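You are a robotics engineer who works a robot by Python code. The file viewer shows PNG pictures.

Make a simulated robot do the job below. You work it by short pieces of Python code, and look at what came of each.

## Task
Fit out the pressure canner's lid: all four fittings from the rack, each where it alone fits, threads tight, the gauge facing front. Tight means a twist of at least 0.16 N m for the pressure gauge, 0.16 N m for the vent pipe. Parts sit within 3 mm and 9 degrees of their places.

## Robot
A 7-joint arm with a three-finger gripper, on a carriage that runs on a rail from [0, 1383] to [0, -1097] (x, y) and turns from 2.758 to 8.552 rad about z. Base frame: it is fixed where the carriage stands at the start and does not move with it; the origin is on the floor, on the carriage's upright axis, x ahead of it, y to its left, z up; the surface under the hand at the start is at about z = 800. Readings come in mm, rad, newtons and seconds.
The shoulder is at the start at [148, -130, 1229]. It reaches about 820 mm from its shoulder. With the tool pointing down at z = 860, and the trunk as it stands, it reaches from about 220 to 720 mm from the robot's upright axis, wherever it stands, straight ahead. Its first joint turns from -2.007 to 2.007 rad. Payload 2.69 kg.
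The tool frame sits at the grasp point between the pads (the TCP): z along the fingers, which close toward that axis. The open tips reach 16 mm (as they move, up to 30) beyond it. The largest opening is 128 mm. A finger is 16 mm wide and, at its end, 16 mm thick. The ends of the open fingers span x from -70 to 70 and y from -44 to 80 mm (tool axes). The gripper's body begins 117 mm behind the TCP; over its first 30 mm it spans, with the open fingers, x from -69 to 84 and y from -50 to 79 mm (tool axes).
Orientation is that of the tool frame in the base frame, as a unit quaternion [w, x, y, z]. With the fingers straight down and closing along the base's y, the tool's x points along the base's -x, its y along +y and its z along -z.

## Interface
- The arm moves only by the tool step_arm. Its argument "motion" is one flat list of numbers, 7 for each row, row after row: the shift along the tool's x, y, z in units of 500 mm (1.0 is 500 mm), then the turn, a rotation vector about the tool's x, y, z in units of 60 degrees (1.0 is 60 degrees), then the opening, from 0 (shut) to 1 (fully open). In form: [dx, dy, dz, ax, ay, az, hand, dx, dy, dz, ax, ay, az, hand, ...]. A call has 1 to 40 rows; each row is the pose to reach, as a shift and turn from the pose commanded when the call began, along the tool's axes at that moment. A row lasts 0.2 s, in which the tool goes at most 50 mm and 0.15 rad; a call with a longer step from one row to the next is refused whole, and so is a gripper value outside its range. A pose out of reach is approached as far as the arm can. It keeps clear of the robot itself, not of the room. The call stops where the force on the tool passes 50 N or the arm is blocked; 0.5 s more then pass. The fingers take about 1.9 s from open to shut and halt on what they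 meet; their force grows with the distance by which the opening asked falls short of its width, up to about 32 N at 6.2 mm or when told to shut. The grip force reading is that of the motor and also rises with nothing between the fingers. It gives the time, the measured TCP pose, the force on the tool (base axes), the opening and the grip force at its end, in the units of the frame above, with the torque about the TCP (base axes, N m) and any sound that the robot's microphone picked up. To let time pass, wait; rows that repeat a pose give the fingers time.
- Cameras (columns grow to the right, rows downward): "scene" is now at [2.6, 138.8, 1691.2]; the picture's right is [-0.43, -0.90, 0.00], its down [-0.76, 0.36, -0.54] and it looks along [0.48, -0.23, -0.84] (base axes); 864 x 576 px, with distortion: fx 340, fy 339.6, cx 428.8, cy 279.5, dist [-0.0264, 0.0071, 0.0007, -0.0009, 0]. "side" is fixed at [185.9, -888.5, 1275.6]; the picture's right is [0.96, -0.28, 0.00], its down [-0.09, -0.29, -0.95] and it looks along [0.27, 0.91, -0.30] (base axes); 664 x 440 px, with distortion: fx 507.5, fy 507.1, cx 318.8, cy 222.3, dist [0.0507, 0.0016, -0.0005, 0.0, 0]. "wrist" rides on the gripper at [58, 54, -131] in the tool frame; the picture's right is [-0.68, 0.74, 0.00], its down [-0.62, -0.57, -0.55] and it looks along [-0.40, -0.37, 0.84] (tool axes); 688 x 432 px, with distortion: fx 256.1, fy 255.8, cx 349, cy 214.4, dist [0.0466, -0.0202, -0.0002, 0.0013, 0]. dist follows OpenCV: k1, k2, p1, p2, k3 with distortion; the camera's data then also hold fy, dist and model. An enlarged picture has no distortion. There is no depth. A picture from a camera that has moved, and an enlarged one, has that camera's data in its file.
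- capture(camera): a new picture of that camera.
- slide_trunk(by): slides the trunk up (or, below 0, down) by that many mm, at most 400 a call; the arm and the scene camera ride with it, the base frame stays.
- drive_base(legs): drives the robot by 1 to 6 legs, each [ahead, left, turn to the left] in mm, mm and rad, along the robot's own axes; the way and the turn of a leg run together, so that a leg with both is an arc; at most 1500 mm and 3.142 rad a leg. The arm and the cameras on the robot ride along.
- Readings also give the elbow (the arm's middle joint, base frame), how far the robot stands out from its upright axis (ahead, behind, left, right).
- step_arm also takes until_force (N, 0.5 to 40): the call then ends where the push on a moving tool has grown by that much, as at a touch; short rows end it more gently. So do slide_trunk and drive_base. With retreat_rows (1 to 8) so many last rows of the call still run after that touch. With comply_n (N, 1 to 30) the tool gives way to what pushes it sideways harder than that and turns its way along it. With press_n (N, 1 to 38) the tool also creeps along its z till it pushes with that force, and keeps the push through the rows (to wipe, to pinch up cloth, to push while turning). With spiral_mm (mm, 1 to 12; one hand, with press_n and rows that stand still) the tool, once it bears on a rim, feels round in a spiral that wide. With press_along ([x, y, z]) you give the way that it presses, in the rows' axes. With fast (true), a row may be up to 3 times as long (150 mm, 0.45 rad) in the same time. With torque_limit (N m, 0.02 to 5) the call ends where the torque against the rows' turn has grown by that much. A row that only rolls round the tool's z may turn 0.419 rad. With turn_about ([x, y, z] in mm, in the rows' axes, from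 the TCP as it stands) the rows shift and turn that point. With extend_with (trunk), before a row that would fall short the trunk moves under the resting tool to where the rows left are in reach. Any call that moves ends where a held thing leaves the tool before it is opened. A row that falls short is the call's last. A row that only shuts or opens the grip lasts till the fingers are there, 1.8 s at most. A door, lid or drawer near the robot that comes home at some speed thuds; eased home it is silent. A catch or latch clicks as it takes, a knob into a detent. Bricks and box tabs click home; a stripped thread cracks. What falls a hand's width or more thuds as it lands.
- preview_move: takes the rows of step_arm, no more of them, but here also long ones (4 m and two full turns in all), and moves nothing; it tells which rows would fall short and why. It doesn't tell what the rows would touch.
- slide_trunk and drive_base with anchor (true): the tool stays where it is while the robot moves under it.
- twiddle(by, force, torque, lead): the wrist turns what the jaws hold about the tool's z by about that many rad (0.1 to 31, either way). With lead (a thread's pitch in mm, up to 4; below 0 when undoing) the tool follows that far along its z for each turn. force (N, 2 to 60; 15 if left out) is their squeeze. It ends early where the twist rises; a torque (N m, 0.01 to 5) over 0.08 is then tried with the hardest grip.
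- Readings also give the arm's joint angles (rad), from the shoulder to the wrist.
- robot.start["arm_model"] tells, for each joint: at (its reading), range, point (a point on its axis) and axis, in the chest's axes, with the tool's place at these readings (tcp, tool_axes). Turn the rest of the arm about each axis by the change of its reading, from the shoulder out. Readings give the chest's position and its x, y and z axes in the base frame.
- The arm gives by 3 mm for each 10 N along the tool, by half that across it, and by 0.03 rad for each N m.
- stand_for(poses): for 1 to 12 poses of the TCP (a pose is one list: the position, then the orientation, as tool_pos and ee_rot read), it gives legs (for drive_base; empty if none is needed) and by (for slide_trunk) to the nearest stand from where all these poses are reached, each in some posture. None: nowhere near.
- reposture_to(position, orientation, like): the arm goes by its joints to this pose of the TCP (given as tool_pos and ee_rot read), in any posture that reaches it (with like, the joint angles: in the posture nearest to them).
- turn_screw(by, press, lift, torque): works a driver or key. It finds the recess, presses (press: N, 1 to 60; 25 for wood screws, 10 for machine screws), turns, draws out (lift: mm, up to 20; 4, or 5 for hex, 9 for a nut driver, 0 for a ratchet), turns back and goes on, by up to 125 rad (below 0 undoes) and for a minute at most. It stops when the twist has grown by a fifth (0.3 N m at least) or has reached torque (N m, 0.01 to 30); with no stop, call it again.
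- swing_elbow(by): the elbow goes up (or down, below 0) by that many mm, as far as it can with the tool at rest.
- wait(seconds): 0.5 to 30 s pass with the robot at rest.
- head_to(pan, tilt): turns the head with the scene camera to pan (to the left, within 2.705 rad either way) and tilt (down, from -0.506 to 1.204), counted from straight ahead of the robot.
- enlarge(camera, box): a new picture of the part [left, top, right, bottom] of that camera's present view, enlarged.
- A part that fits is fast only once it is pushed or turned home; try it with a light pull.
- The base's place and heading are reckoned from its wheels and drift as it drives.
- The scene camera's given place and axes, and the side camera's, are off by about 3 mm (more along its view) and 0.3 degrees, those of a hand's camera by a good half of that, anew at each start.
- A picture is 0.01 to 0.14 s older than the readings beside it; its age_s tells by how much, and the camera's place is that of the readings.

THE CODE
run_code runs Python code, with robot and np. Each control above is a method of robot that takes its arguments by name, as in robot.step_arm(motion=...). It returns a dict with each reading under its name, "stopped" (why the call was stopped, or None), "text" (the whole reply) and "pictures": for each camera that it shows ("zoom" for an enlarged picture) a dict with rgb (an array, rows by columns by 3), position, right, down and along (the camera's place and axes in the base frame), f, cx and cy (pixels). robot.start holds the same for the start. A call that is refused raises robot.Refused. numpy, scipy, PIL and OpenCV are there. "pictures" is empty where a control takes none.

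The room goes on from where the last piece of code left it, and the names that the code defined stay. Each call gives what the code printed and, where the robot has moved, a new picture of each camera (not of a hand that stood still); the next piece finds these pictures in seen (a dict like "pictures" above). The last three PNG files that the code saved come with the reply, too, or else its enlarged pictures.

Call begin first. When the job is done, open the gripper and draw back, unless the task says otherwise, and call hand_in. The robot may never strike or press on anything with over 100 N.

Request:
begin()

```text
The code runs in /workdir/runs/start0.
clock: 0.0
tool_pos: [343.3, -374.3, 1261.2]
ee_rot: [0.0, 0.0, 1.0, 0.0]
ft_force: [0.2, 0.1, 0.2]
wrist_torque: [-0.02, 0.01, 0.0]
opening: 128.0
gripper_force: 0.1
joint angles: [0.979, -0.082, 0.152, 1.51, -0.555, 1.784, -1.45]
elbow: [198.2, -193.8, 1526.7]
trunk travel left (down, up): [-866.0, 124.0]
robot x, y, heading: [-0.3, -0.3, 0.001]
stands out: [424.0, 218.0, 1593.0, 1307.0]
chest position: [0.7, -1.8, 1248.9]
chest axes: [[1.0, 0.0, 0.0], [0.0, 1.0, 0.0], [0.0, 0.0, 1.0]]
head pan, tilt: [-0.447, 1.004]
at 0 s; pictures: scene, wrist, side
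```

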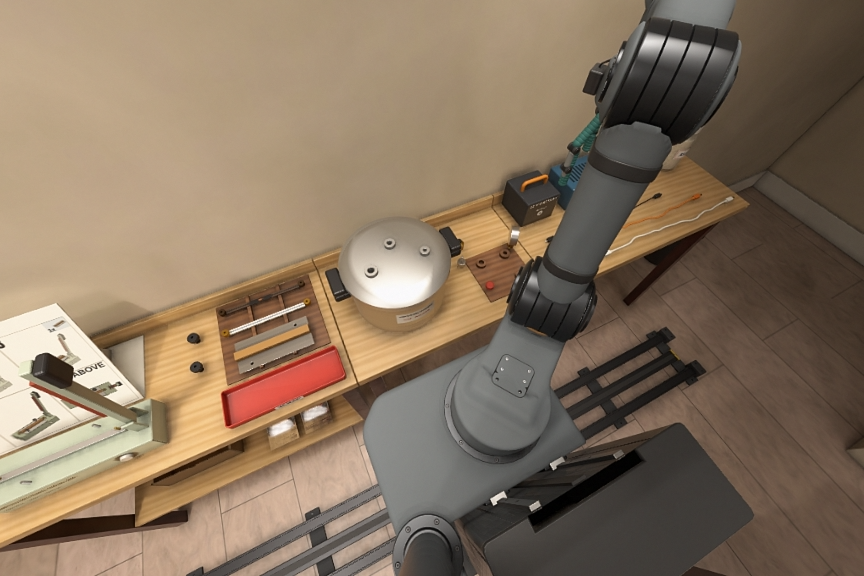

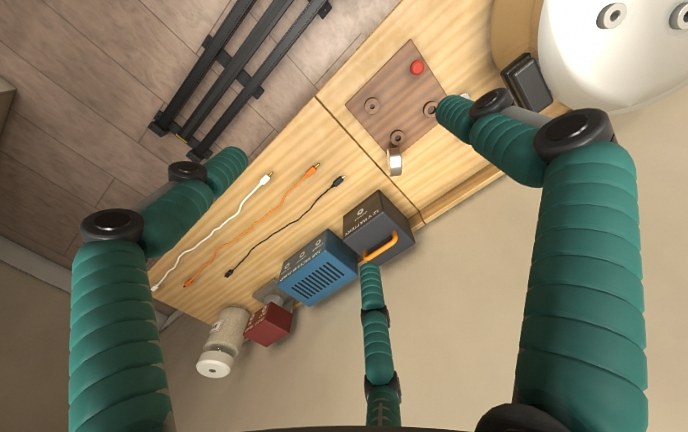

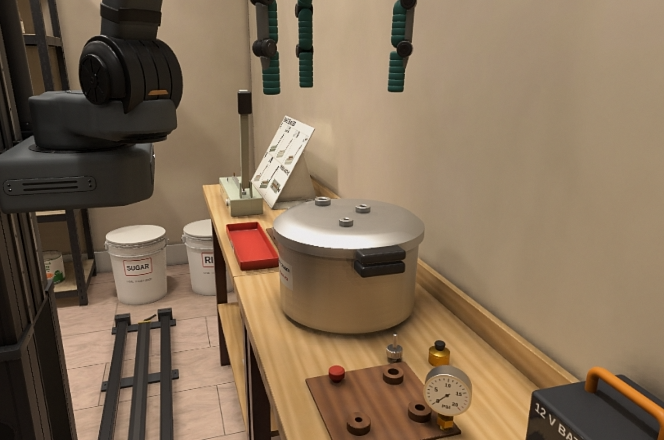

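```python
print(robot.start.keys())
print(robot.start['arm_model'])
for k,v in robot.start['pictures'].items():
    print(k,{a:b for a,b in v.items() if a!='rgb'})
r=robot.enlarge(camera='side',box=[290,320,490,440])
r2=robot.enlarge(camera='side',box=[260,180,440,300])
r3=robot.enlarge(camera='scene',box=[430,210,560,310])
print(r['text'])
```

```text
dict_keys(['stopped', 'text', 'clock', 'tool_pos', 'ee_rot', 'ft_force', 'wrist_torque', 'opening', 'gripper_force', 'joint angles', 'elbow', 'trunk travel left (down, up)', 'robot x, y, heading', 'stands out', 'chest position', 'chest axes', 'head pan, tilt', 'pictures', 'arm_model'])
{'at': [0.97843, -0.08273, 0.15202, 1.51023, -0.55501, 1.78408, -1.45072], 'range': [[-1.95477, 1.95477], [-2.35619, 2.35619], [-0.31416, 2.70526], [0.03491, 2.56563], [-2.86234, 2.86234], [-2.86234, 2.86234], [-3.00197, 3.00197]], 'point': [[60.0, 0.0, -100.0], [147.7, -130.3, -20.0], [147.7, -130.3, 0.0], [196.5, -191.3, 278.6], [245.0, -251.8, 306.7], [343.6, -375.0, 292.3], [343.6, -375.0, 222.3]], 'axis': [[0.0, 0.0, -1.0], [0.0, 0.0, -1.0], [0.7806, 0.625, 0.0], [0.7806, 0.625, 0.0], [0.6224, -0.7774, -0.0913], [0.8598, 0.1037, -0.5001], [0.0001, 0.0, -1.0]], 'slides': [False, False, False, False, False, False, False], 'tcp': [343.7, -375.0, 12.3], 'tool_axes': [[-1.0, 0.0001, -0.0001], [0.0001, 1.0, 0.0], [0.0001, 0.0, -1.0]]}
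scene {'position': array([   2.6,  138.8, 1691.2]), 'right': array([-0.4314, -0.9022,  0.    ]), 'down': array([-0.761 ,  0.3638, -0.5372]), 'along': array([ 0.4846, -0.2317, -0.8435]), 'f': 340.0, 'cx': 428.8, 'cy': 279.5, 'fy': 339.6, 'dist': array([-0.0264,  0.0071,  0.0007, -0.0009,  0.    ]), 'model': 'radial', 'age_s': 0.031}
wrist {'position': array([ 284.4, -320.3, 1391.9]), 'right': array([ 6.768e-01,  7.361e-01, -1.000e-04]), 'down': array([ 0.6154, -0.5658,  0.5488]), 'along': array([ 0.4038, -0.3715, -0.836 ]), 'f': 256.1, 'cx': 349.0, 'cy': 214.4, 'fy': 255.8, 'dist': array([ 0.0466, -0.0202, -0.0002,  0.0013,  0.    ]), 'model': 'radial', 'age_s': 0.047}
side {'position': array([ 185.9, -888.5, 1275.6]), 'right': array([ 0.9594, -0.282 ,  0.    ]), 'down': array([-0.0855, -0.2909, -0.9529]), 'along': array([ 0.2687,  0.9142, -0.3032]), 'f': 507.5, 'cx': 318.8, 'cy': 222.3, 'fy': 507.1, 'dist': array([ 0.0507,  0.0016, -0.0005,  0.    ,  0.    ]), 'model': 'radial', 'age_s': 0.027}
3.34 times; it has an f, cx and cy of its own
at 0 s; pictures: 002_zoom.png, 003_zoom.png, 004_zoom.png
```

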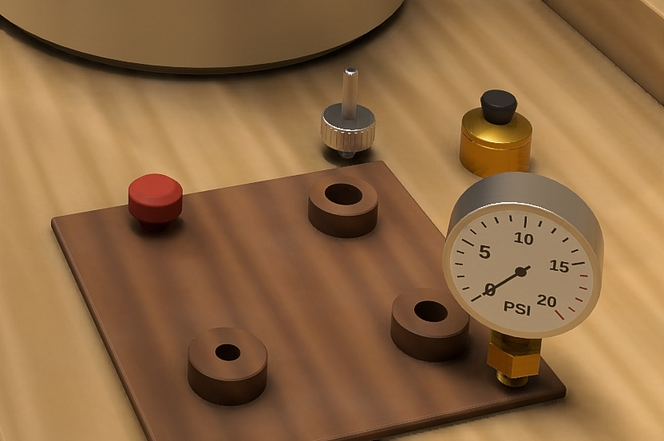

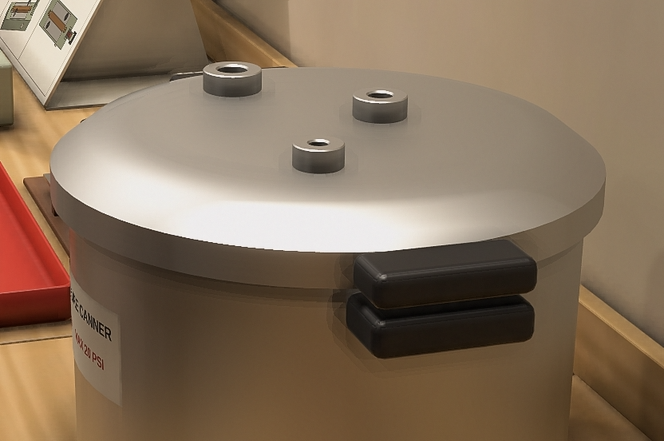

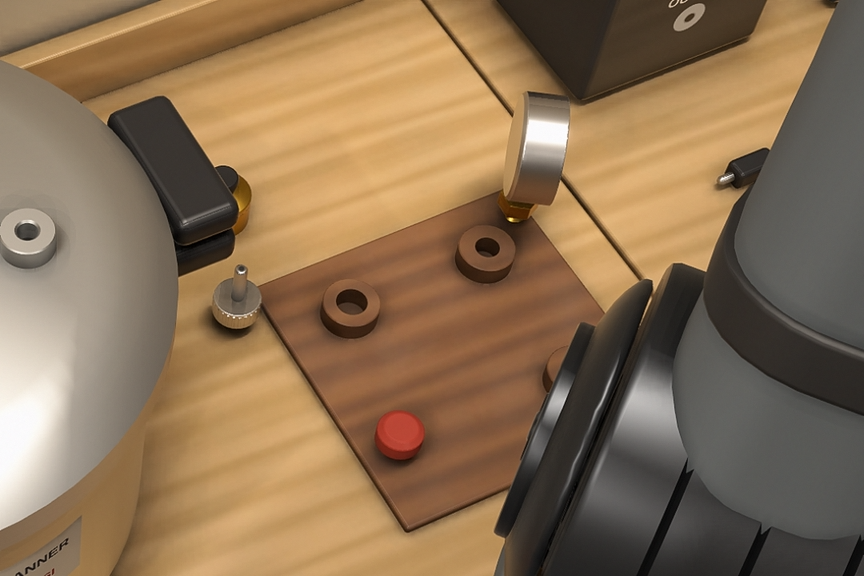

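```python
import cv2
from scipy.spatial.transform import Rotation as Rot
from PIL import Image
def ray(cam,u,v):
    fx=cam['f']; fy=cam.get('fy',fx)
    d=cam.get('dist',None)
    K=np.array([[fx,0,cam['cx']],[0,fy,cam['cy']],[0,0,1.]])
    if d is not None:
        p=cv2.undistortPointsIter(np.array([[[u,v]]],float),K,np.array(d,float),None,None,(3,100,1e-9))[0,0]
    else:
        p=np.array([(u-cam['cx'])/fx,(v-cam['cy'])/fy])
    w=p[0]*np.array(cam['right'])+p[1]*np.array(cam['down'])+np.array(cam['along'])
    return np.array(cam['position'],float),w/np.linalg.norm(w)
def proj(cam,P):
    P=np.atleast_2d(np.array(P,float))-cam['position']
    R=np.array([cam['right'],cam['down'],cam['along']])
    q=P@R.T
    fx=cam['f']; fy=cam.get('fy',fx)
    K=np.array([[fx,0,cam['cx']],[0,fy,cam['cy']],[0,0,1.]])
    d=cam.get('dist',None)
    d=np.zeros(5) if d is None else np.array(d,float)
    return cv2.projectPoints(q,np.zeros(3),np.zeros(3),K,d)[0][:,0]
def tri(obs):
    A=np.zeros((3,3));b=np.zeros(3);rs=[]
    for cam,u,v in obs:
        o,d=ray(cam,u,v);M=np.eye(3)-np.outer(d,d);A+=M;b+=M@o;rs.append((o,M))
    p=np.linalg.solve(A,b)
    return p.round(1),[round(float(np.linalg.norm(M@(p-o))),1) for o,M in rs]
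def onz(cam,u,v,z):
    o,d=ray(cam,u,v);return (o+d*(z-o[2])/d[2]).round(1)
zs=r['pictures']['zoom'];zl=r2['pictures']['zoom'];zc=r3['pictures']['zoom']
print({a:b for a,b in zs.items() if a!='rgb'})
S0=robot.start['pictures']
print('plug top',tri([(zs,155,185),(zc,400,431)]))
print('vent top',tri([(zs,351,70),(zc,241,269)]))
print('ring1',tri([(zs,343,193),(zc,351,299)]))
print('ring2',tri([(zs,431,310),(zc,487,246)]))
print('rack corner',tri([(zs,52,218),(zc,408,529)]))
print('rack corner2',tri([(zs,382,161),(zc,259,285)]))
print('gauge foot',tri([(zs,513,381),(zc,516,217)]))
print('weight top',tri([(zs,498,98),(zc,224,177)]))
print('boss small',tri([(zl,318,143),(zc,27,231)]))
print('boss mid',tri([(zl,380,94),(S0['scene'],389.5,243)]))
print('boss big',tri([(zl,232,67),(S0['scene'],371,271)]))
r4=robot.enlarge(camera='scene',box=[320,200,470,340])
r5=robot.enlarge(camera='wrist',box=[330,30,500,190])
```

```text
{'position': array([ 185.9, -888.5, 1275.6]), 'right': array([ 0.9594, -0.282 ,  0.    ]), 'down': array([-0.0855, -0.2909, -0.9529]), 'along': array([ 0.2687,  0.9142, -0.3032]), 'f': 1695.9, 'cx': 96.1, 'cy': -303.0, 'age_s': 0.027}
plug top (array([ 401.4, -253.6,  829.3]), [1.0, 1.0])
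vent top (array([ 514.1, -219.1,  851.6]), [1.9, 1.9])
ring1 (array([ 486.5, -275.2,  823.9]), [2.5, 2.5])
ring2 (array([ 486.1, -362. ,  823.8]), [1.8, 1.8])
rack corner (array([ 357.7, -235.9,  808.8]), [1.4, 1.4])
rack corner2 (array([ 523.7, -239.6,  811.9]), [2.5, 2.5])
gauge foot (array([ 504.9, -396. ,  810.6]), [0.9, 0.9])
weight top (array([ 580.7, -245.6,  840.3]), [2.2, 2.2])
boss small (array([ 476.5,  -76.8, 1009.1]), [1.9, 1.9])
boss mid (array([ 535.6,   -5.3, 1009.4]), [1.4, 1.4])
boss big (array([ 475.5,   67.2, 1009.6]), [0.8, 0.8])
at 0 s; pictures: 005_zoom.png, 006_zoom.png
```

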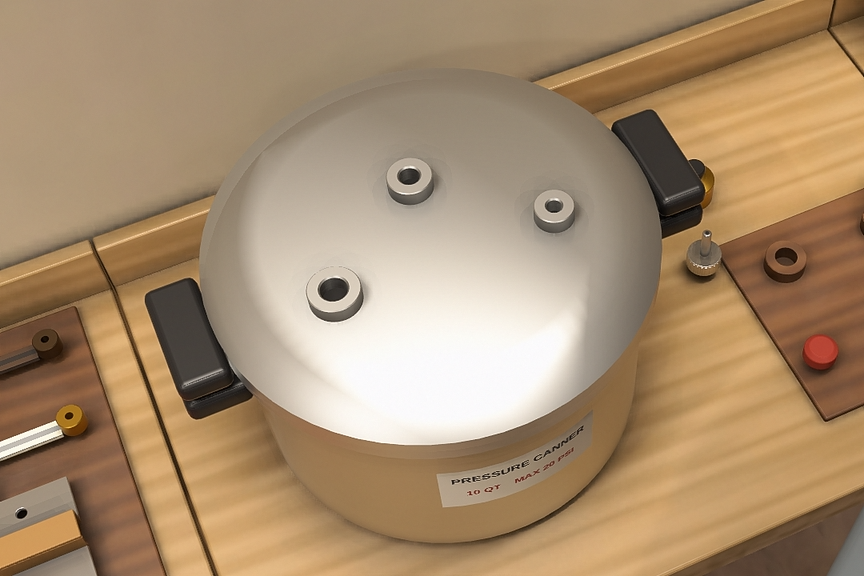

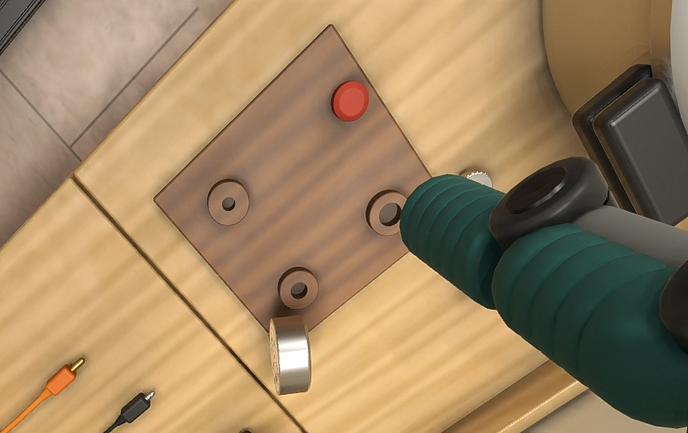

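```python
def q2R(q): return Rot.from_quat([q[1],q[2],q[3],q[0]])
def R2q(R):
    x=R.as_quat(); return [x[3],x[0],x[1],x[2]]
RD=q2R([0,0,1,0])
def Rdown(yaw_deg):  # yaw about base +z
    return Rot.from_euler('z',yaw_deg,degrees=True)*RD
last=dict(robot.start); hand=1.0
def yaw_of(R):
    m=(R*RD.inv()).as_matrix(); return np.degrees(np.arctan2(m[1,0],m[0,0]))
def show(o=None):
    o=o or last
    R=q2R(o['ee_rot']); z=R.as_matrix()[:,2]
    print('t',o['clock'],'pos',o['tool_pos'],'yaw %.1f'%yaw_of(R),'zax',z.round(3),'F',o['ft_force'],'T',o['wrist_torque'],'open',o['opening'],'gf',o['gripper_force'],'J',o['joint angles'],'stop',o['stopped'])
def call(fn,**k):
    global last
    o=getattr(robot,fn)(**k)
    if 'tool_pos' in o: last=o
    return o
def rows_to(pos,R=None,h=None,step=40,astep=0.13,hold=0):
    p0=np.array(last['tool_pos'],float);R0=q2R(last['ee_rot'])
    h=hand if h is None else h
    d=R0.inv().apply(np.array(pos,float)-p0)
    rv=np.zeros(3) if R is None else (R0.inv()*R).as_rotvec()
    n=max(1,int(np.ceil(np.linalg.norm(d)/step)),int(np.ceil(np.linalg.norm(rv)/astep)))
    rows=[list(d*(i/n)/500)+list(rv*(i/n)/np.radians(60))+[h] for i in range(1,n+1)]
    rows+= [rows[-1]]*hold
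    return rows
def flat(rows): return [float(x) for r_ in rows for x in r_]
def moveto(pos,R=None,h=None,step=40,astep=0.13,hold=0,quiet=False,**k):
    global hand
    rows=rows_to(pos,R,h,step,astep,hold)
    assert len(rows)<=40,len(rows)
    if h is not None: hand=h
    o=call('step_arm',motion=flat(rows),**k)
    if not quiet or o['stopped']: show(o)
    return o
def preview(pos,R=None):
    return robot.preview_move(motion=flat(rows_to(pos,R)))['text']
print(preview([440,-320,1000],Rdown(0)))
o=moveto([440,-320,1000],Rdown(0))
print(o['text'])
```

```text
every row is in reach
t 2.1 pos [442.6, -322.2, 1001.4] yaw 0.0 zax [-0.004  0.    -1.   ] F [0.5, -0.6, -0.1] T [-0.01, -0.01, 0.02] open 128.0 gf 0.1 J [0.737, -0.054, 0.614, 1.995, -0.162, 0.62, -0.838] stop None
clock: 2.1
tool_pos: [442.6, -322.2, 1001.4]
ee_rot: [-0.002, 0.0, 1.0, 0.0]
ft_force: [0.5, -0.6, -0.1]
wrist_torque: [-0.01, -0.01, 0.02]
opening: 128.0
gripper_force: 0.1
joint angles: [0.737, -0.054, 0.614, 1.995, -0.162, 0.62, -0.838]
elbow: [327.5, -228.2, 1463.6]
joints allow a turn about the tool's z of: [4.189, -2.269]
trunk travel left (down, up): [-866.0, 124.0]
robot x, y, heading: [-0.3, -0.3, 0.001]
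stands out: [522.0, 218.0, 1593.0, 1307.0]
chest position: [0.8, -1.9, 1249.0]
chest axes: [[1.0, 0.0, -0.0001], [0.0, 1.0, 0.0001], [0.0001, -0.0001, 1.0]]
head pan, tilt: [-0.447, 1.004]
at 2 s; pictures: scene, wrist, side
```

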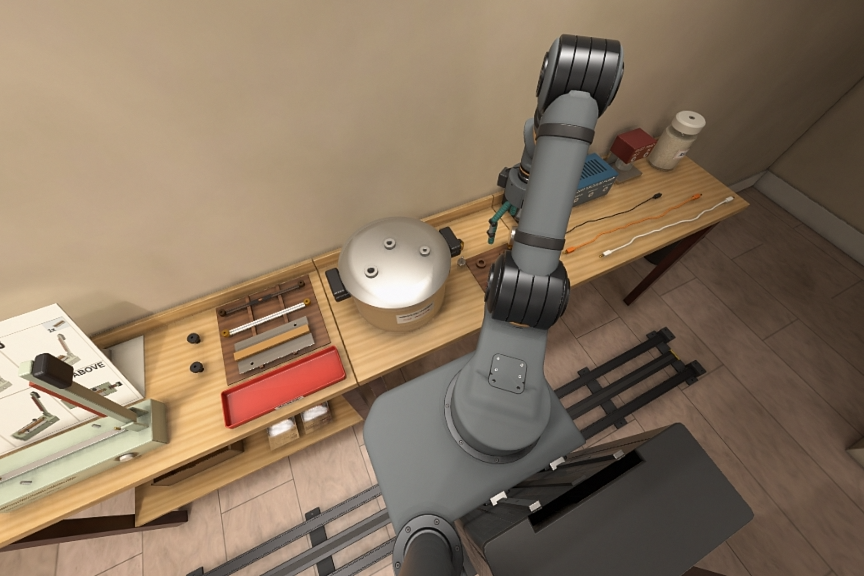

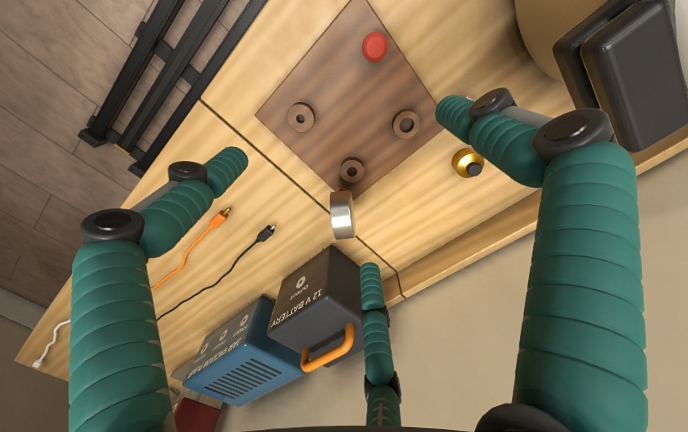

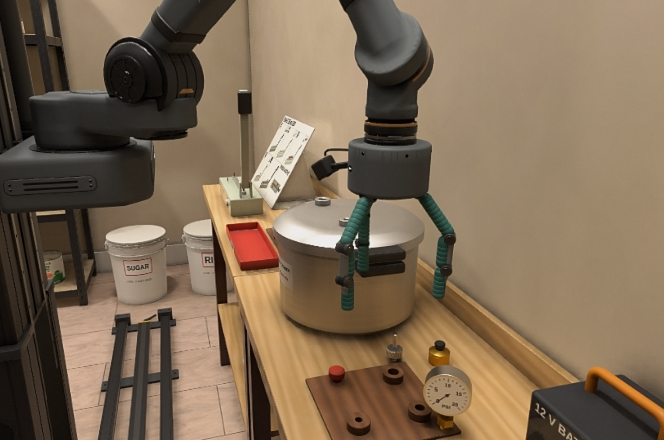

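```python
o=call('wait',seconds=0.5);show()
def grip(h,n=1,**k):
    global hand
    hand=h
    o=call('step_arm',motion=flat([[0,0,0,0,0,0,h]]*n),**k);show(o);return o
ims=[];fingerz={}
for h in [1.0,0.5,0.25,0.0]:
    grip(h,2)
    z=robot.enlarge(camera='side',box=[300,170,480,330])['pictures']['zoom']
    w=robot.capture(camera='wrist')['pictures']['wrist']
    fingerz[h]=(z,w,dict(last))
    ims.append(z['rgb'])
    print(z['rgb'].shape,z['f'],z['cx'],z['cy'])
Image.fromarray(np.vstack([np.hstack(ims[:2]),np.hstack(ims[2:])])).save('f.png')
ws=[fingerz[h][1]['rgb'] for h in fingerz]
Image.fromarray(np.vstack([np.hstack(ws[:2]),np.hstack(ws[2:])])).save('g.png')
```

```text
t 2.6 pos [442.2, -322.2, 1001.9] yaw 0.0 zax [ 0.  0. -1.] F [-0.3, 0.2, -0.9] T [-0.02, 0.0, 0.0] open 128.0 gf 0.0 J [0.738, -0.056, 0.613, 1.998, -0.157, 0.616, -0.84] stop None
t 3.1 pos [442.2, -322.3, 1001.9] yaw 0.0 zax [ 0.  0. -1.] F [-0.3, 0.2, 0.2] T [0.01, 0.02, 0.02] open 128.0 gf 0.0 J [0.738, -0.056, 0.613, 1.998, -0.157, 0.616, -0.841] stop None
(441, 664, 3) 1399.0 136.8 144.0
t 4.5 pos [442.3, -322.3, 1001.8] yaw 0.0 zax [ 0.  0. -1.] F [0.2, -0.9, -0.4] T [0.02, 0.07, -0.02] open 64.1 gf 0.1 J [0.738, -0.056, 0.613, 1.998, -0.157, 0.616, -0.841] stop None
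(441, 664, 3) 1399.0 136.8 144.0
t 5.7 pos [442.3, -322.3, 1001.8] yaw 0.0 zax [ 0.  0. -1.] F [0.6, 0.2, 0.0] T [0.02, -0.02, 0.0] open 31.9 gf 0.0 J [0.738, -0.056, 0.613, 1.998, -0.157, 0.616, -0.841] stop None
(441, 664, 3) 1399.0 136.8 144.0
t 7.1 pos [442.3, -322.3, 1001.8] yaw 0.0 zax [ 0.  0. -1.] F [0.4, 0.2, -0.7] T [0.01, -0.01, 0.0] open 2.3 gf 29.5 J [0.738, -0.056, 0.613, 1.998, -0.157, 0.616, -0.841] stop None
(441, 664, 3) 1399.0 136.8 144.0
at 7 s; pictures: scene, wrist, side, f.png, g.png
```

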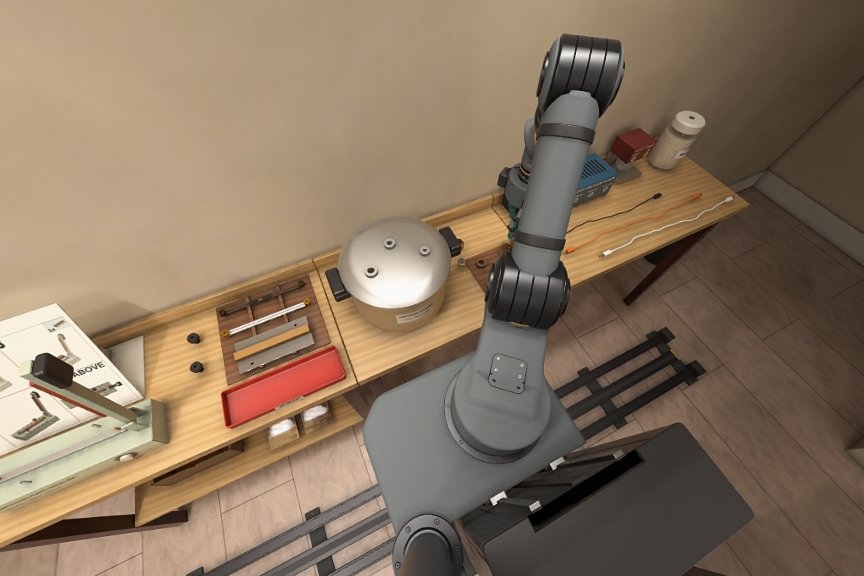

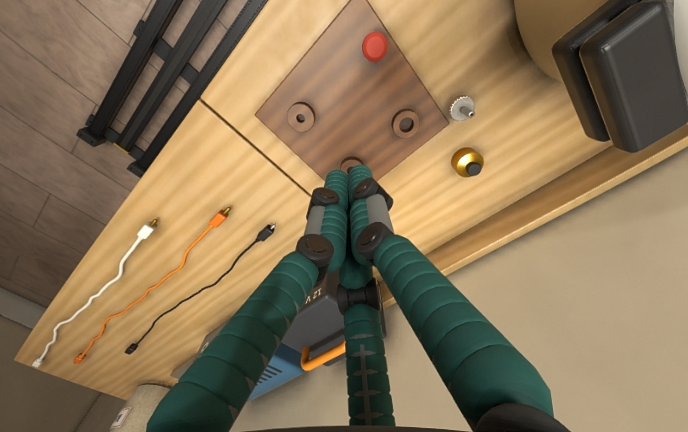

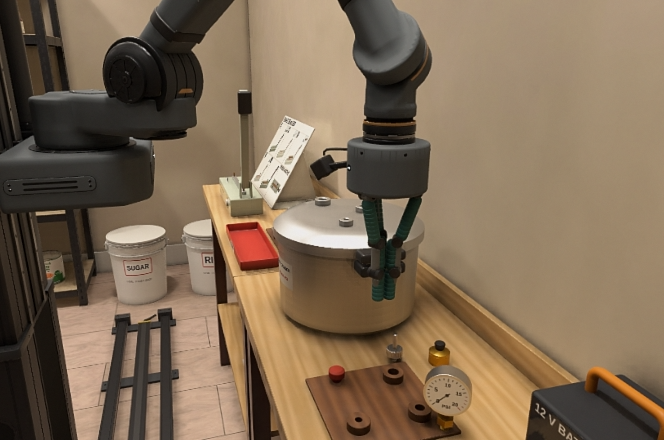

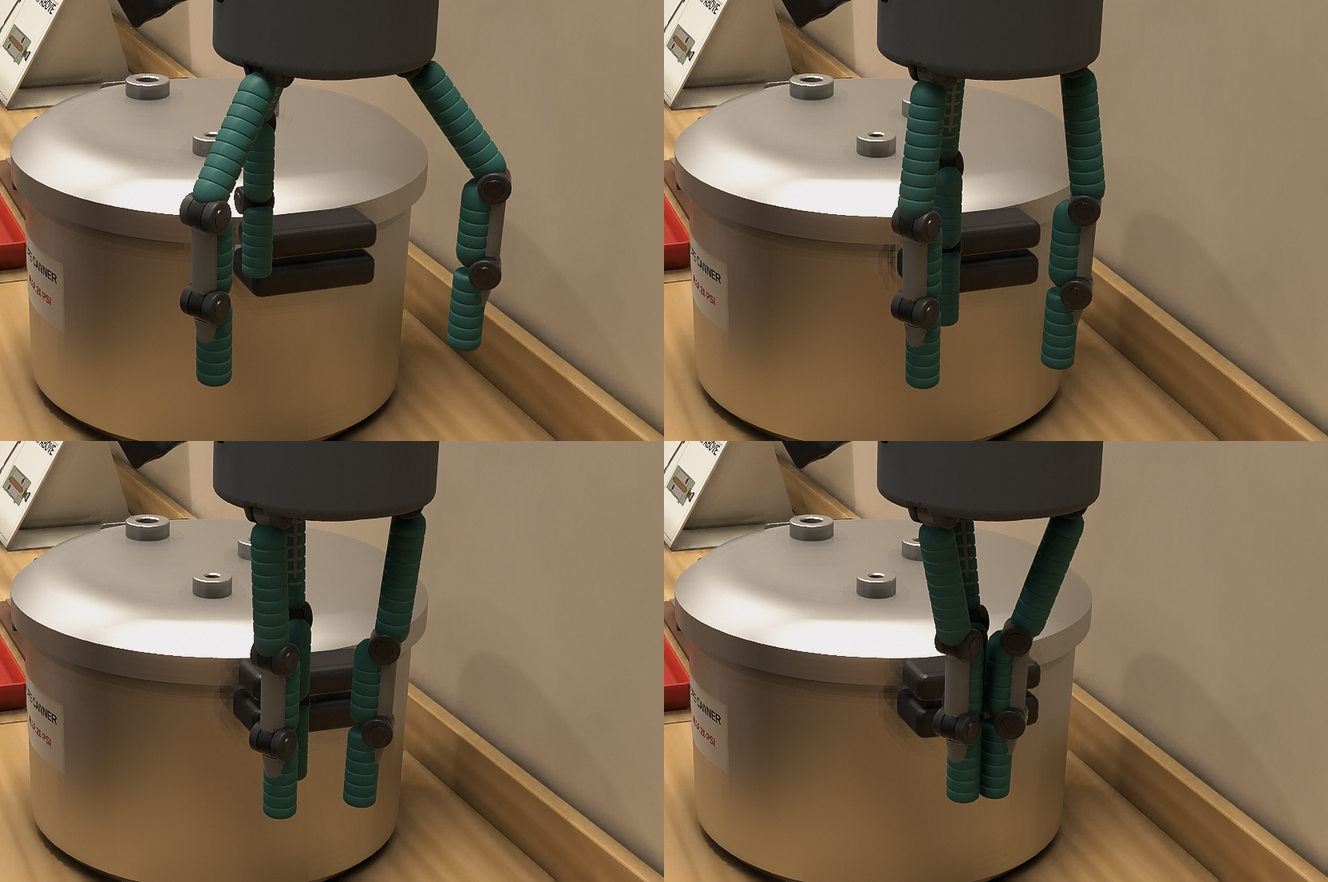

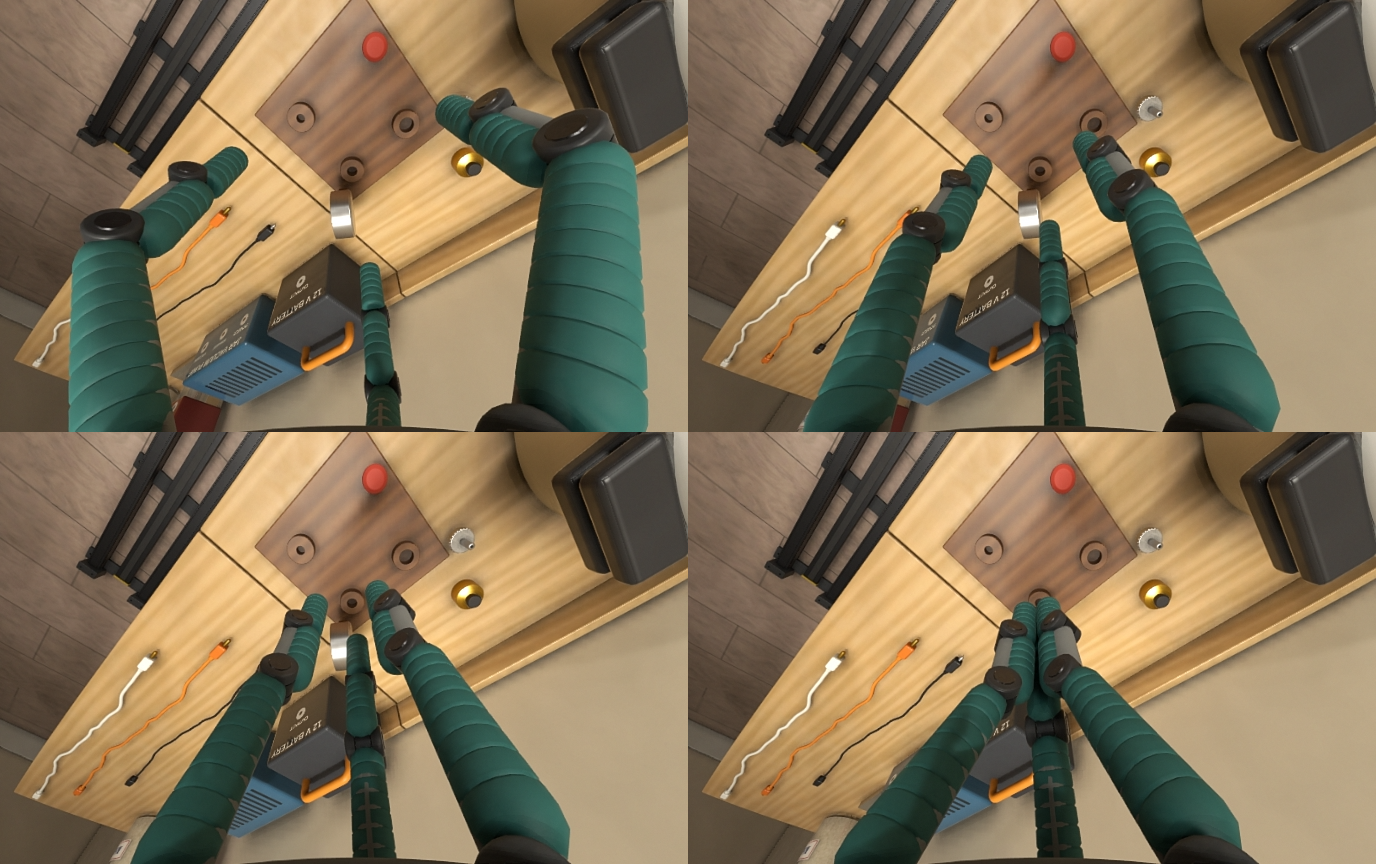

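```python
def zoom_at(camname,cam,P,fac=6):
    u,v=proj(cam,P)[0]
    H,W=cam['rgb'].shape[:2]
    w=W/fac;h=H/fac
    if not(-5<u<W+5 and -5<v<H+5): return None
    l=min(max(u-w/2,0),W-w);t=min(max(v-h/2,0),H-h)
    return robot.enlarge(camera=camname,box=[float(l),float(t),float(l+w),float(t+h)])['pictures']['zoom']
LM={'ringB':[486.5,-275.2,823.9],'ringM':[486.1,-362,823.8],'ringS':[399,-362,823.8],'plug':[401.4,-253.6,829.3],'vent':[514.1,-219.1,840],'weight':[580.7,-245.6,830],'gauge':[505,-396,860]}
views=[]
def take(names,camname='wrist',fac=6,lm=None):
    o=robot.capture(camera=camname);cam=o['pictures'][camname]
    V={'camname':camname,'cam':cam,'pos':np.array(last['tool_pos'],float),'R':q2R(last['ee_rot']),'z':{}}
    for n in names:
        z=zoom_at(camname,cam,(lm or LM)[n],fac if n!='gauge' else 4)
        if z is not None: V['z'][n]=z
    views.append(V);return V
grip(0.7)
for yaw,p in [(0,[460,-330,975]),(60,[460,-330,975]),(120,[460,-330,975]),(-60,[460,-330,975]),(-120,[460,-330,975]),(-180,[460,-330,975])]:
    if yaw==-60: moveto(p,Rdown(30),quiet=True)
    moveto(p,Rdown(yaw),quiet=True);call('wait',seconds=0.7);show()
    take(LM.keys())
ws=[V['cam']['rgb'] for V in views]
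Image.fromarray(np.vstack([np.hstack(ws[:2]),np.hstack(ws[2:4]),np.hstack(ws[4:])])).save('g.png')
```

```text
t 8.7 pos [442.3, -322.3, 1001.8] yaw 0.0 zax [ 0.  0. -1.] F [-0.6, 0.2, 0.2] T [0.01, -0.03, 0.01] open 89.6 gf 0.1 J [0.738, -0.056, 0.613, 1.998, -0.157, 0.616, -0.841] stop None
t 10.1 pos [457.1, -327.7, 973.3] yaw 0.0 zax [ 0.  0. -1.] F [0.6, 0.4, 0.3] T [-0.01, -0.03, 0.05] open 89.6 gf 0.1 J [0.726, -0.052, 0.721, 1.922, -0.147, 0.578, -0.822] stop None
t 13.0 pos [460.4, -330.2, 974.7] yaw 59.8 zax [ 0.002 -0.003 -1.   ] F [0.4, 0.0, 0.4] T [0.0, 0.02, -0.02] open 89.6 gf 0.1 J [0.852, -0.232, 0.731, 1.888, -0.159, 0.6, -1.815] stop None
t 15.8 pos [459.4, -330.5, 975.4] yaw 120.2 zax [ 0.     0.004 -1.   ] F [-1.1, 0.1, -0.2] T [-0.01, 0.0, 0.0] open 89.6 gf 0.1 J [0.967, -0.391, 0.744, 1.854, -0.157, 0.634, -2.843] stop None
t 22.4 pos [459.9, -330.8, 975.3] yaw -60.0 zax [-0.001 -0.002 -1.   ] F [-0.3, -0.6, -0.5] T [-0.01, -0.04, 0.03] open 89.6 gf 0.1 J [0.557, 0.188, 0.728, 1.895, -0.159, 0.599, 0.154] stop None
t 25.4 pos [459.3, -329.8, 975.3] yaw -120.0 zax [ 0.001 -0.002 -1.   ] F [0.5, 0.2, 0.3] T [-0.01, -0.01, -0.02] open 89.6 gf 0.0 J [0.405, 0.405, 0.742, 1.862, -0.161, 0.621, 1.127] stop None
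t 28.2 pos [460.0, -329.1, 974.4] yaw 180.0 zax [ 0.004  0.002 -1.   ] F [-0.1, 0.3, -0.6] T [0.01, 0.0, 0.02] open 89.6 gf 0.0 J [0.302, 0.546, 0.764, 1.813, -0.162, 0.653, 2.121] stop None
at 28 s; pictures: scene, wrist, side, g.png
```

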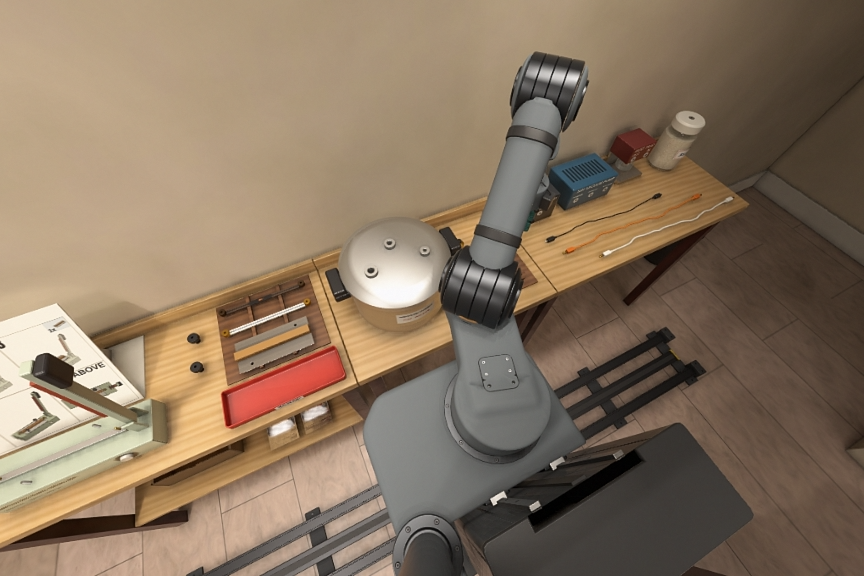

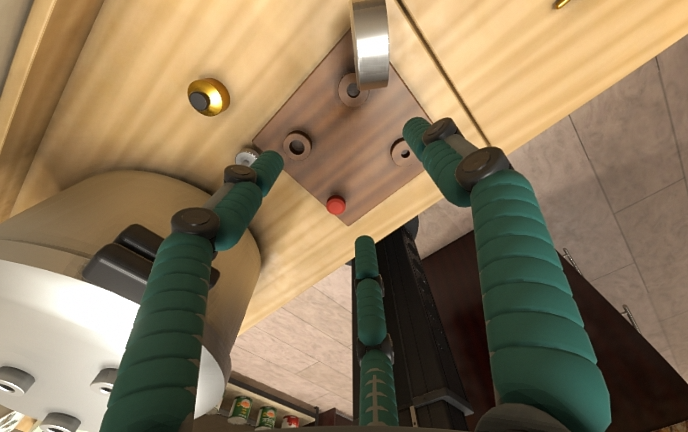

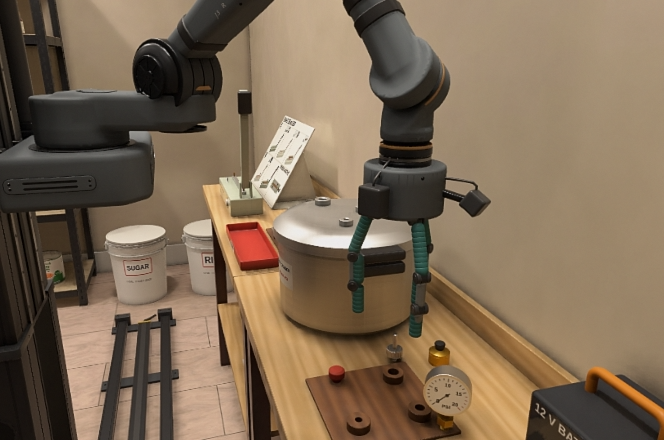

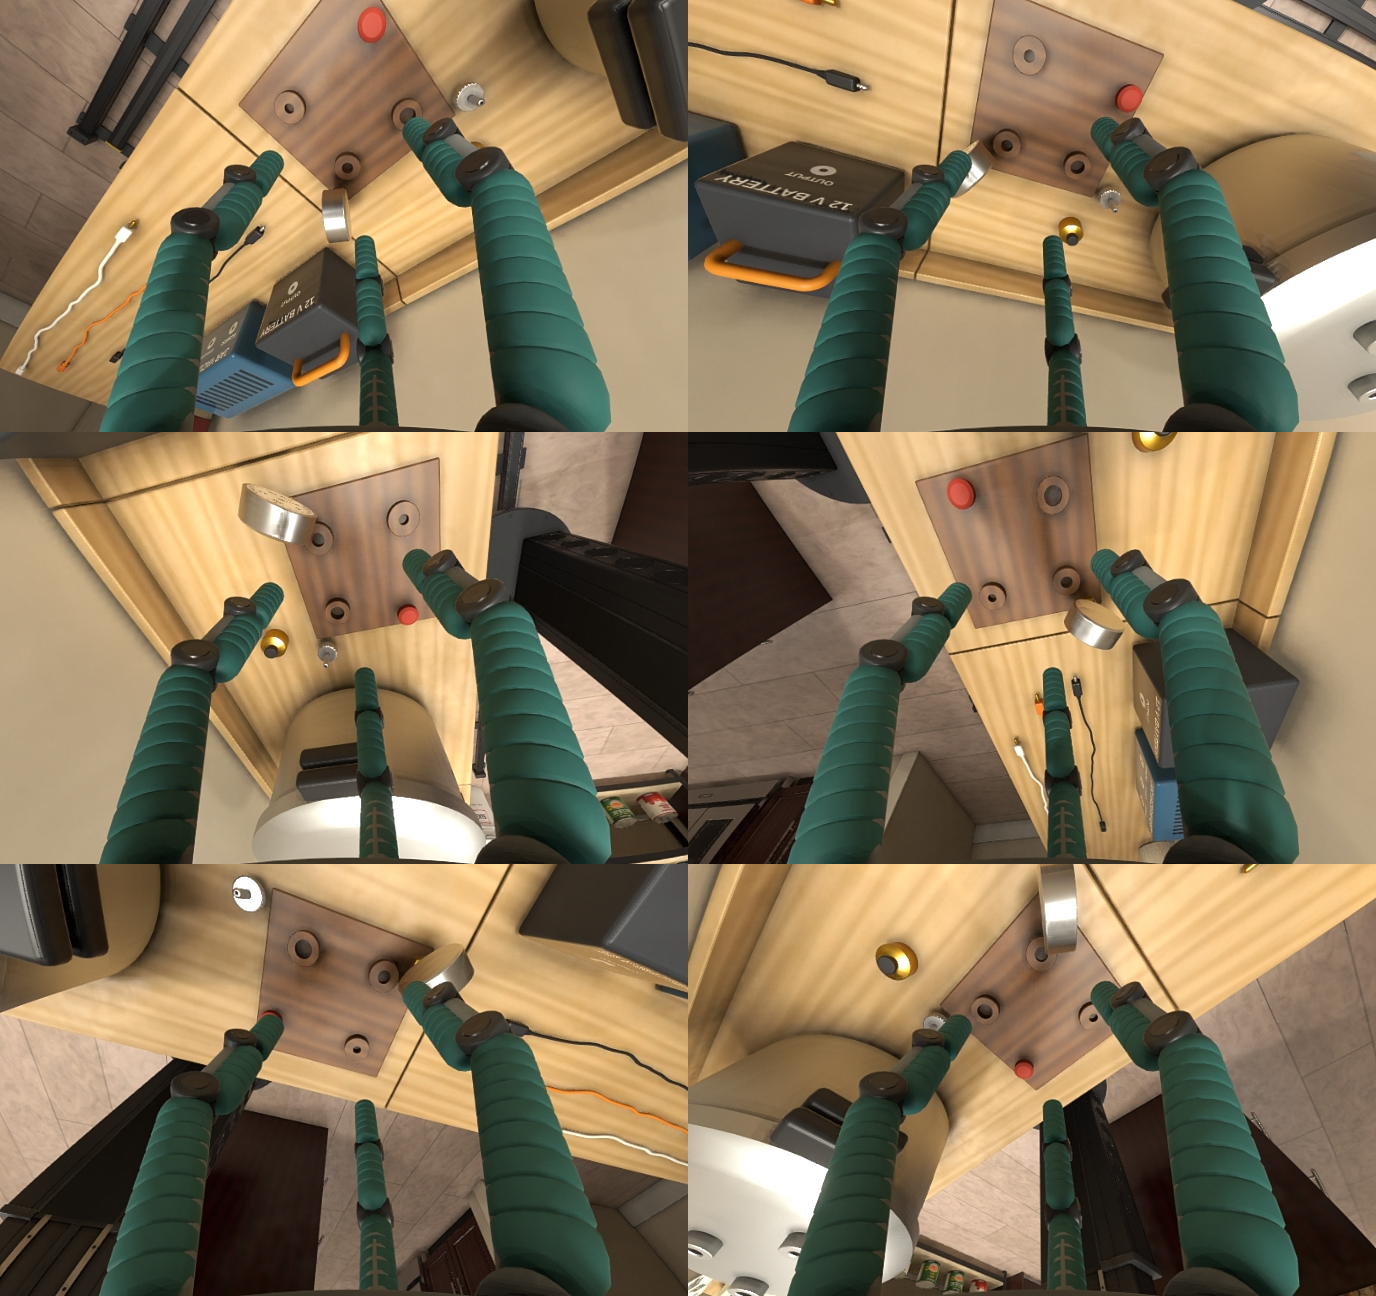

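```python
def rect(cam,c,half=25,res=0.25,ax=None):
    n=int(2*half/res)
    g=(np.arange(n)+0.5)*res-half
    A,B=np.meshgrid(g,g)
    if ax is None: e1,e2=np.array([1.,0,0]),np.array([0,-1.,0])
    else: e1,e2=map(np.array,ax)
    P=np.array(c,float)+A[...,None]*e1+B[...,None]*e2
    uv=proj(cam,P.reshape(-1,3)).reshape(n,n,2).astype(np.float32)
    return cv2.remap(cam['rgb'],uv[...,0],uv[...,1],cv2.INTER_CUBIC)
def cross(im):
    im=im.copy();n=im.shape[0];m=im.shape[1]
    im[n//2,::4]=(0,255,255);im[::4,m//2]=(0,255,255);return im
rowsI=[]
for n in ['ringB','ringM','ringS','plug','vent','weight']:
    row=[]
    for V in views:
        row.append(cross(rect(V['z'][n],LM[n])) if n in V['z'] else np.zeros((200,200,3),np.uint8))
    rowsI.append(np.hstack(row))
Image.fromarray(np.vstack(rowsI)).save('g.png')
```

```text
at 28 s; pictures: g.png
```

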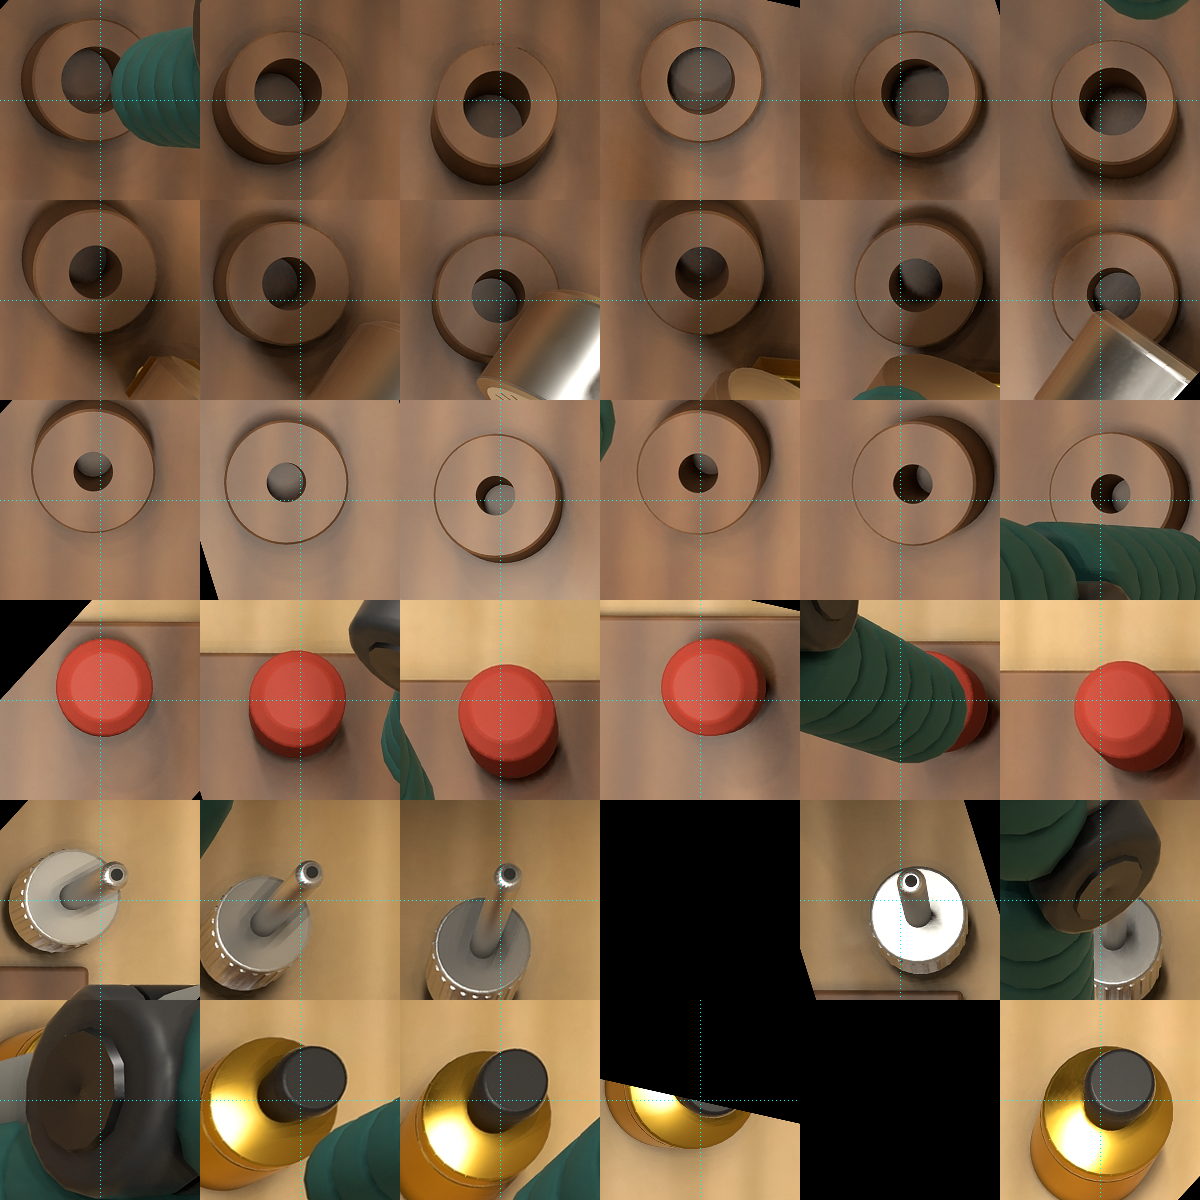

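```python
LM.update({'bossS':[476.5,-76.8,1009],'bossM':[535.6,-5.3,1009],'bossB':[475.5,67.2,1009]})
moveto([460,-330,1100],Rdown(-180),quiet=True)
p=[495,-5,1090]
print(preview(p,Rdown(-180)))
i0=len(views)
for yaw in [-180,-120,-60,0,60,120]:
    moveto(p,Rdown(yaw),quiet=True);call('wait',seconds=0.7);show()
    take(['bossS','bossM','bossB'])
ws=[V['cam']['rgb'] for V in views[i0:]]
Image.fromarray(np.vstack([np.hstack(ws[:2]),np.hstack(ws[2:4]),np.hstack(ws[4:])])).save('f.png')
rowsI=[]
for n in ['bossS','bossM','bossB']:
    row=[]
    for V in views[i0:]:
        row.append(cross(rect(V['z'][n],LM[n])) if n in V['z'] else np.zeros((200,200,3),np.uint8))
    rowsI.append(np.hstack(row))
Image.fromarray(np.vstack(rowsI)).save('g.png')
```

```text
every row is in reach
t 32.6 pos [495.1, -3.7, 1089.2] yaw 179.9 zax [-0.004 -0.004 -1.   ] F [0.8, -0.5, -0.4] T [0.0, -0.03, 0.03] open 89.6 gf 0.1 J [-0.321, 0.503, 0.269, 2.14, -0.23, 0.857, 2.742] stop None
t 35.5 pos [495.4, -6.0, 1089.2] yaw -119.8 zax [-0.001 -0.003 -1.   ] F [-0.5, -0.6, -0.2] T [-0.02, -0.07, 0.0] open 89.6 gf 0.0 J [-0.131, 0.22, 0.232, 2.189, -0.225, 0.838, 1.787] stop None
t 38.3 pos [493.1, -3.6, 1090.3] yaw -60.2 zax [ 0.  0. -1.] F [0.2, 0.7, -0.4] T [0.01, 0.0, -0.01] open 89.6 gf 0.1 J [0.019, -0.016, 0.218, 2.203, -0.22, 0.838, 0.826] stop None
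t 41.1 pos [494.9, -5.4, 1090.0] yaw -0.1 zax [ 0.004  0.002 -1.   ] F [-1.1, -0.6, 0.7] T [0.03, 0.01, 0.0] open 89.6 gf 0.2 J [0.173, -0.248, 0.23, 2.19, -0.216, 0.834, -0.143] stop None
t 44.1 pos [496.3, -4.9, 1088.8] yaw 60.2 zax [ 0.003  0.002 -1.   ] F [-0.3, -0.3, 0.5] T [-0.01, 0.02, 0.01] open 89.6 gf 0.0 J [0.311, -0.459, 0.257, 2.147, -0.223, 0.857, -1.127] stop None
t 47.0 pos [494.4, -5.5, 1090.5] yaw 120.1 zax [-0.008 -0.002 -1.   ] F [1.1, -0.2, 0.6] T [-0.01, -0.02, -0.03] open 89.6 gf 0.0 J [0.428, -0.634, 0.283, 2.096, -0.237, 0.894, -2.124] stop None
at 47 s; pictures: scene, wrist, side, f.png, g.png
```

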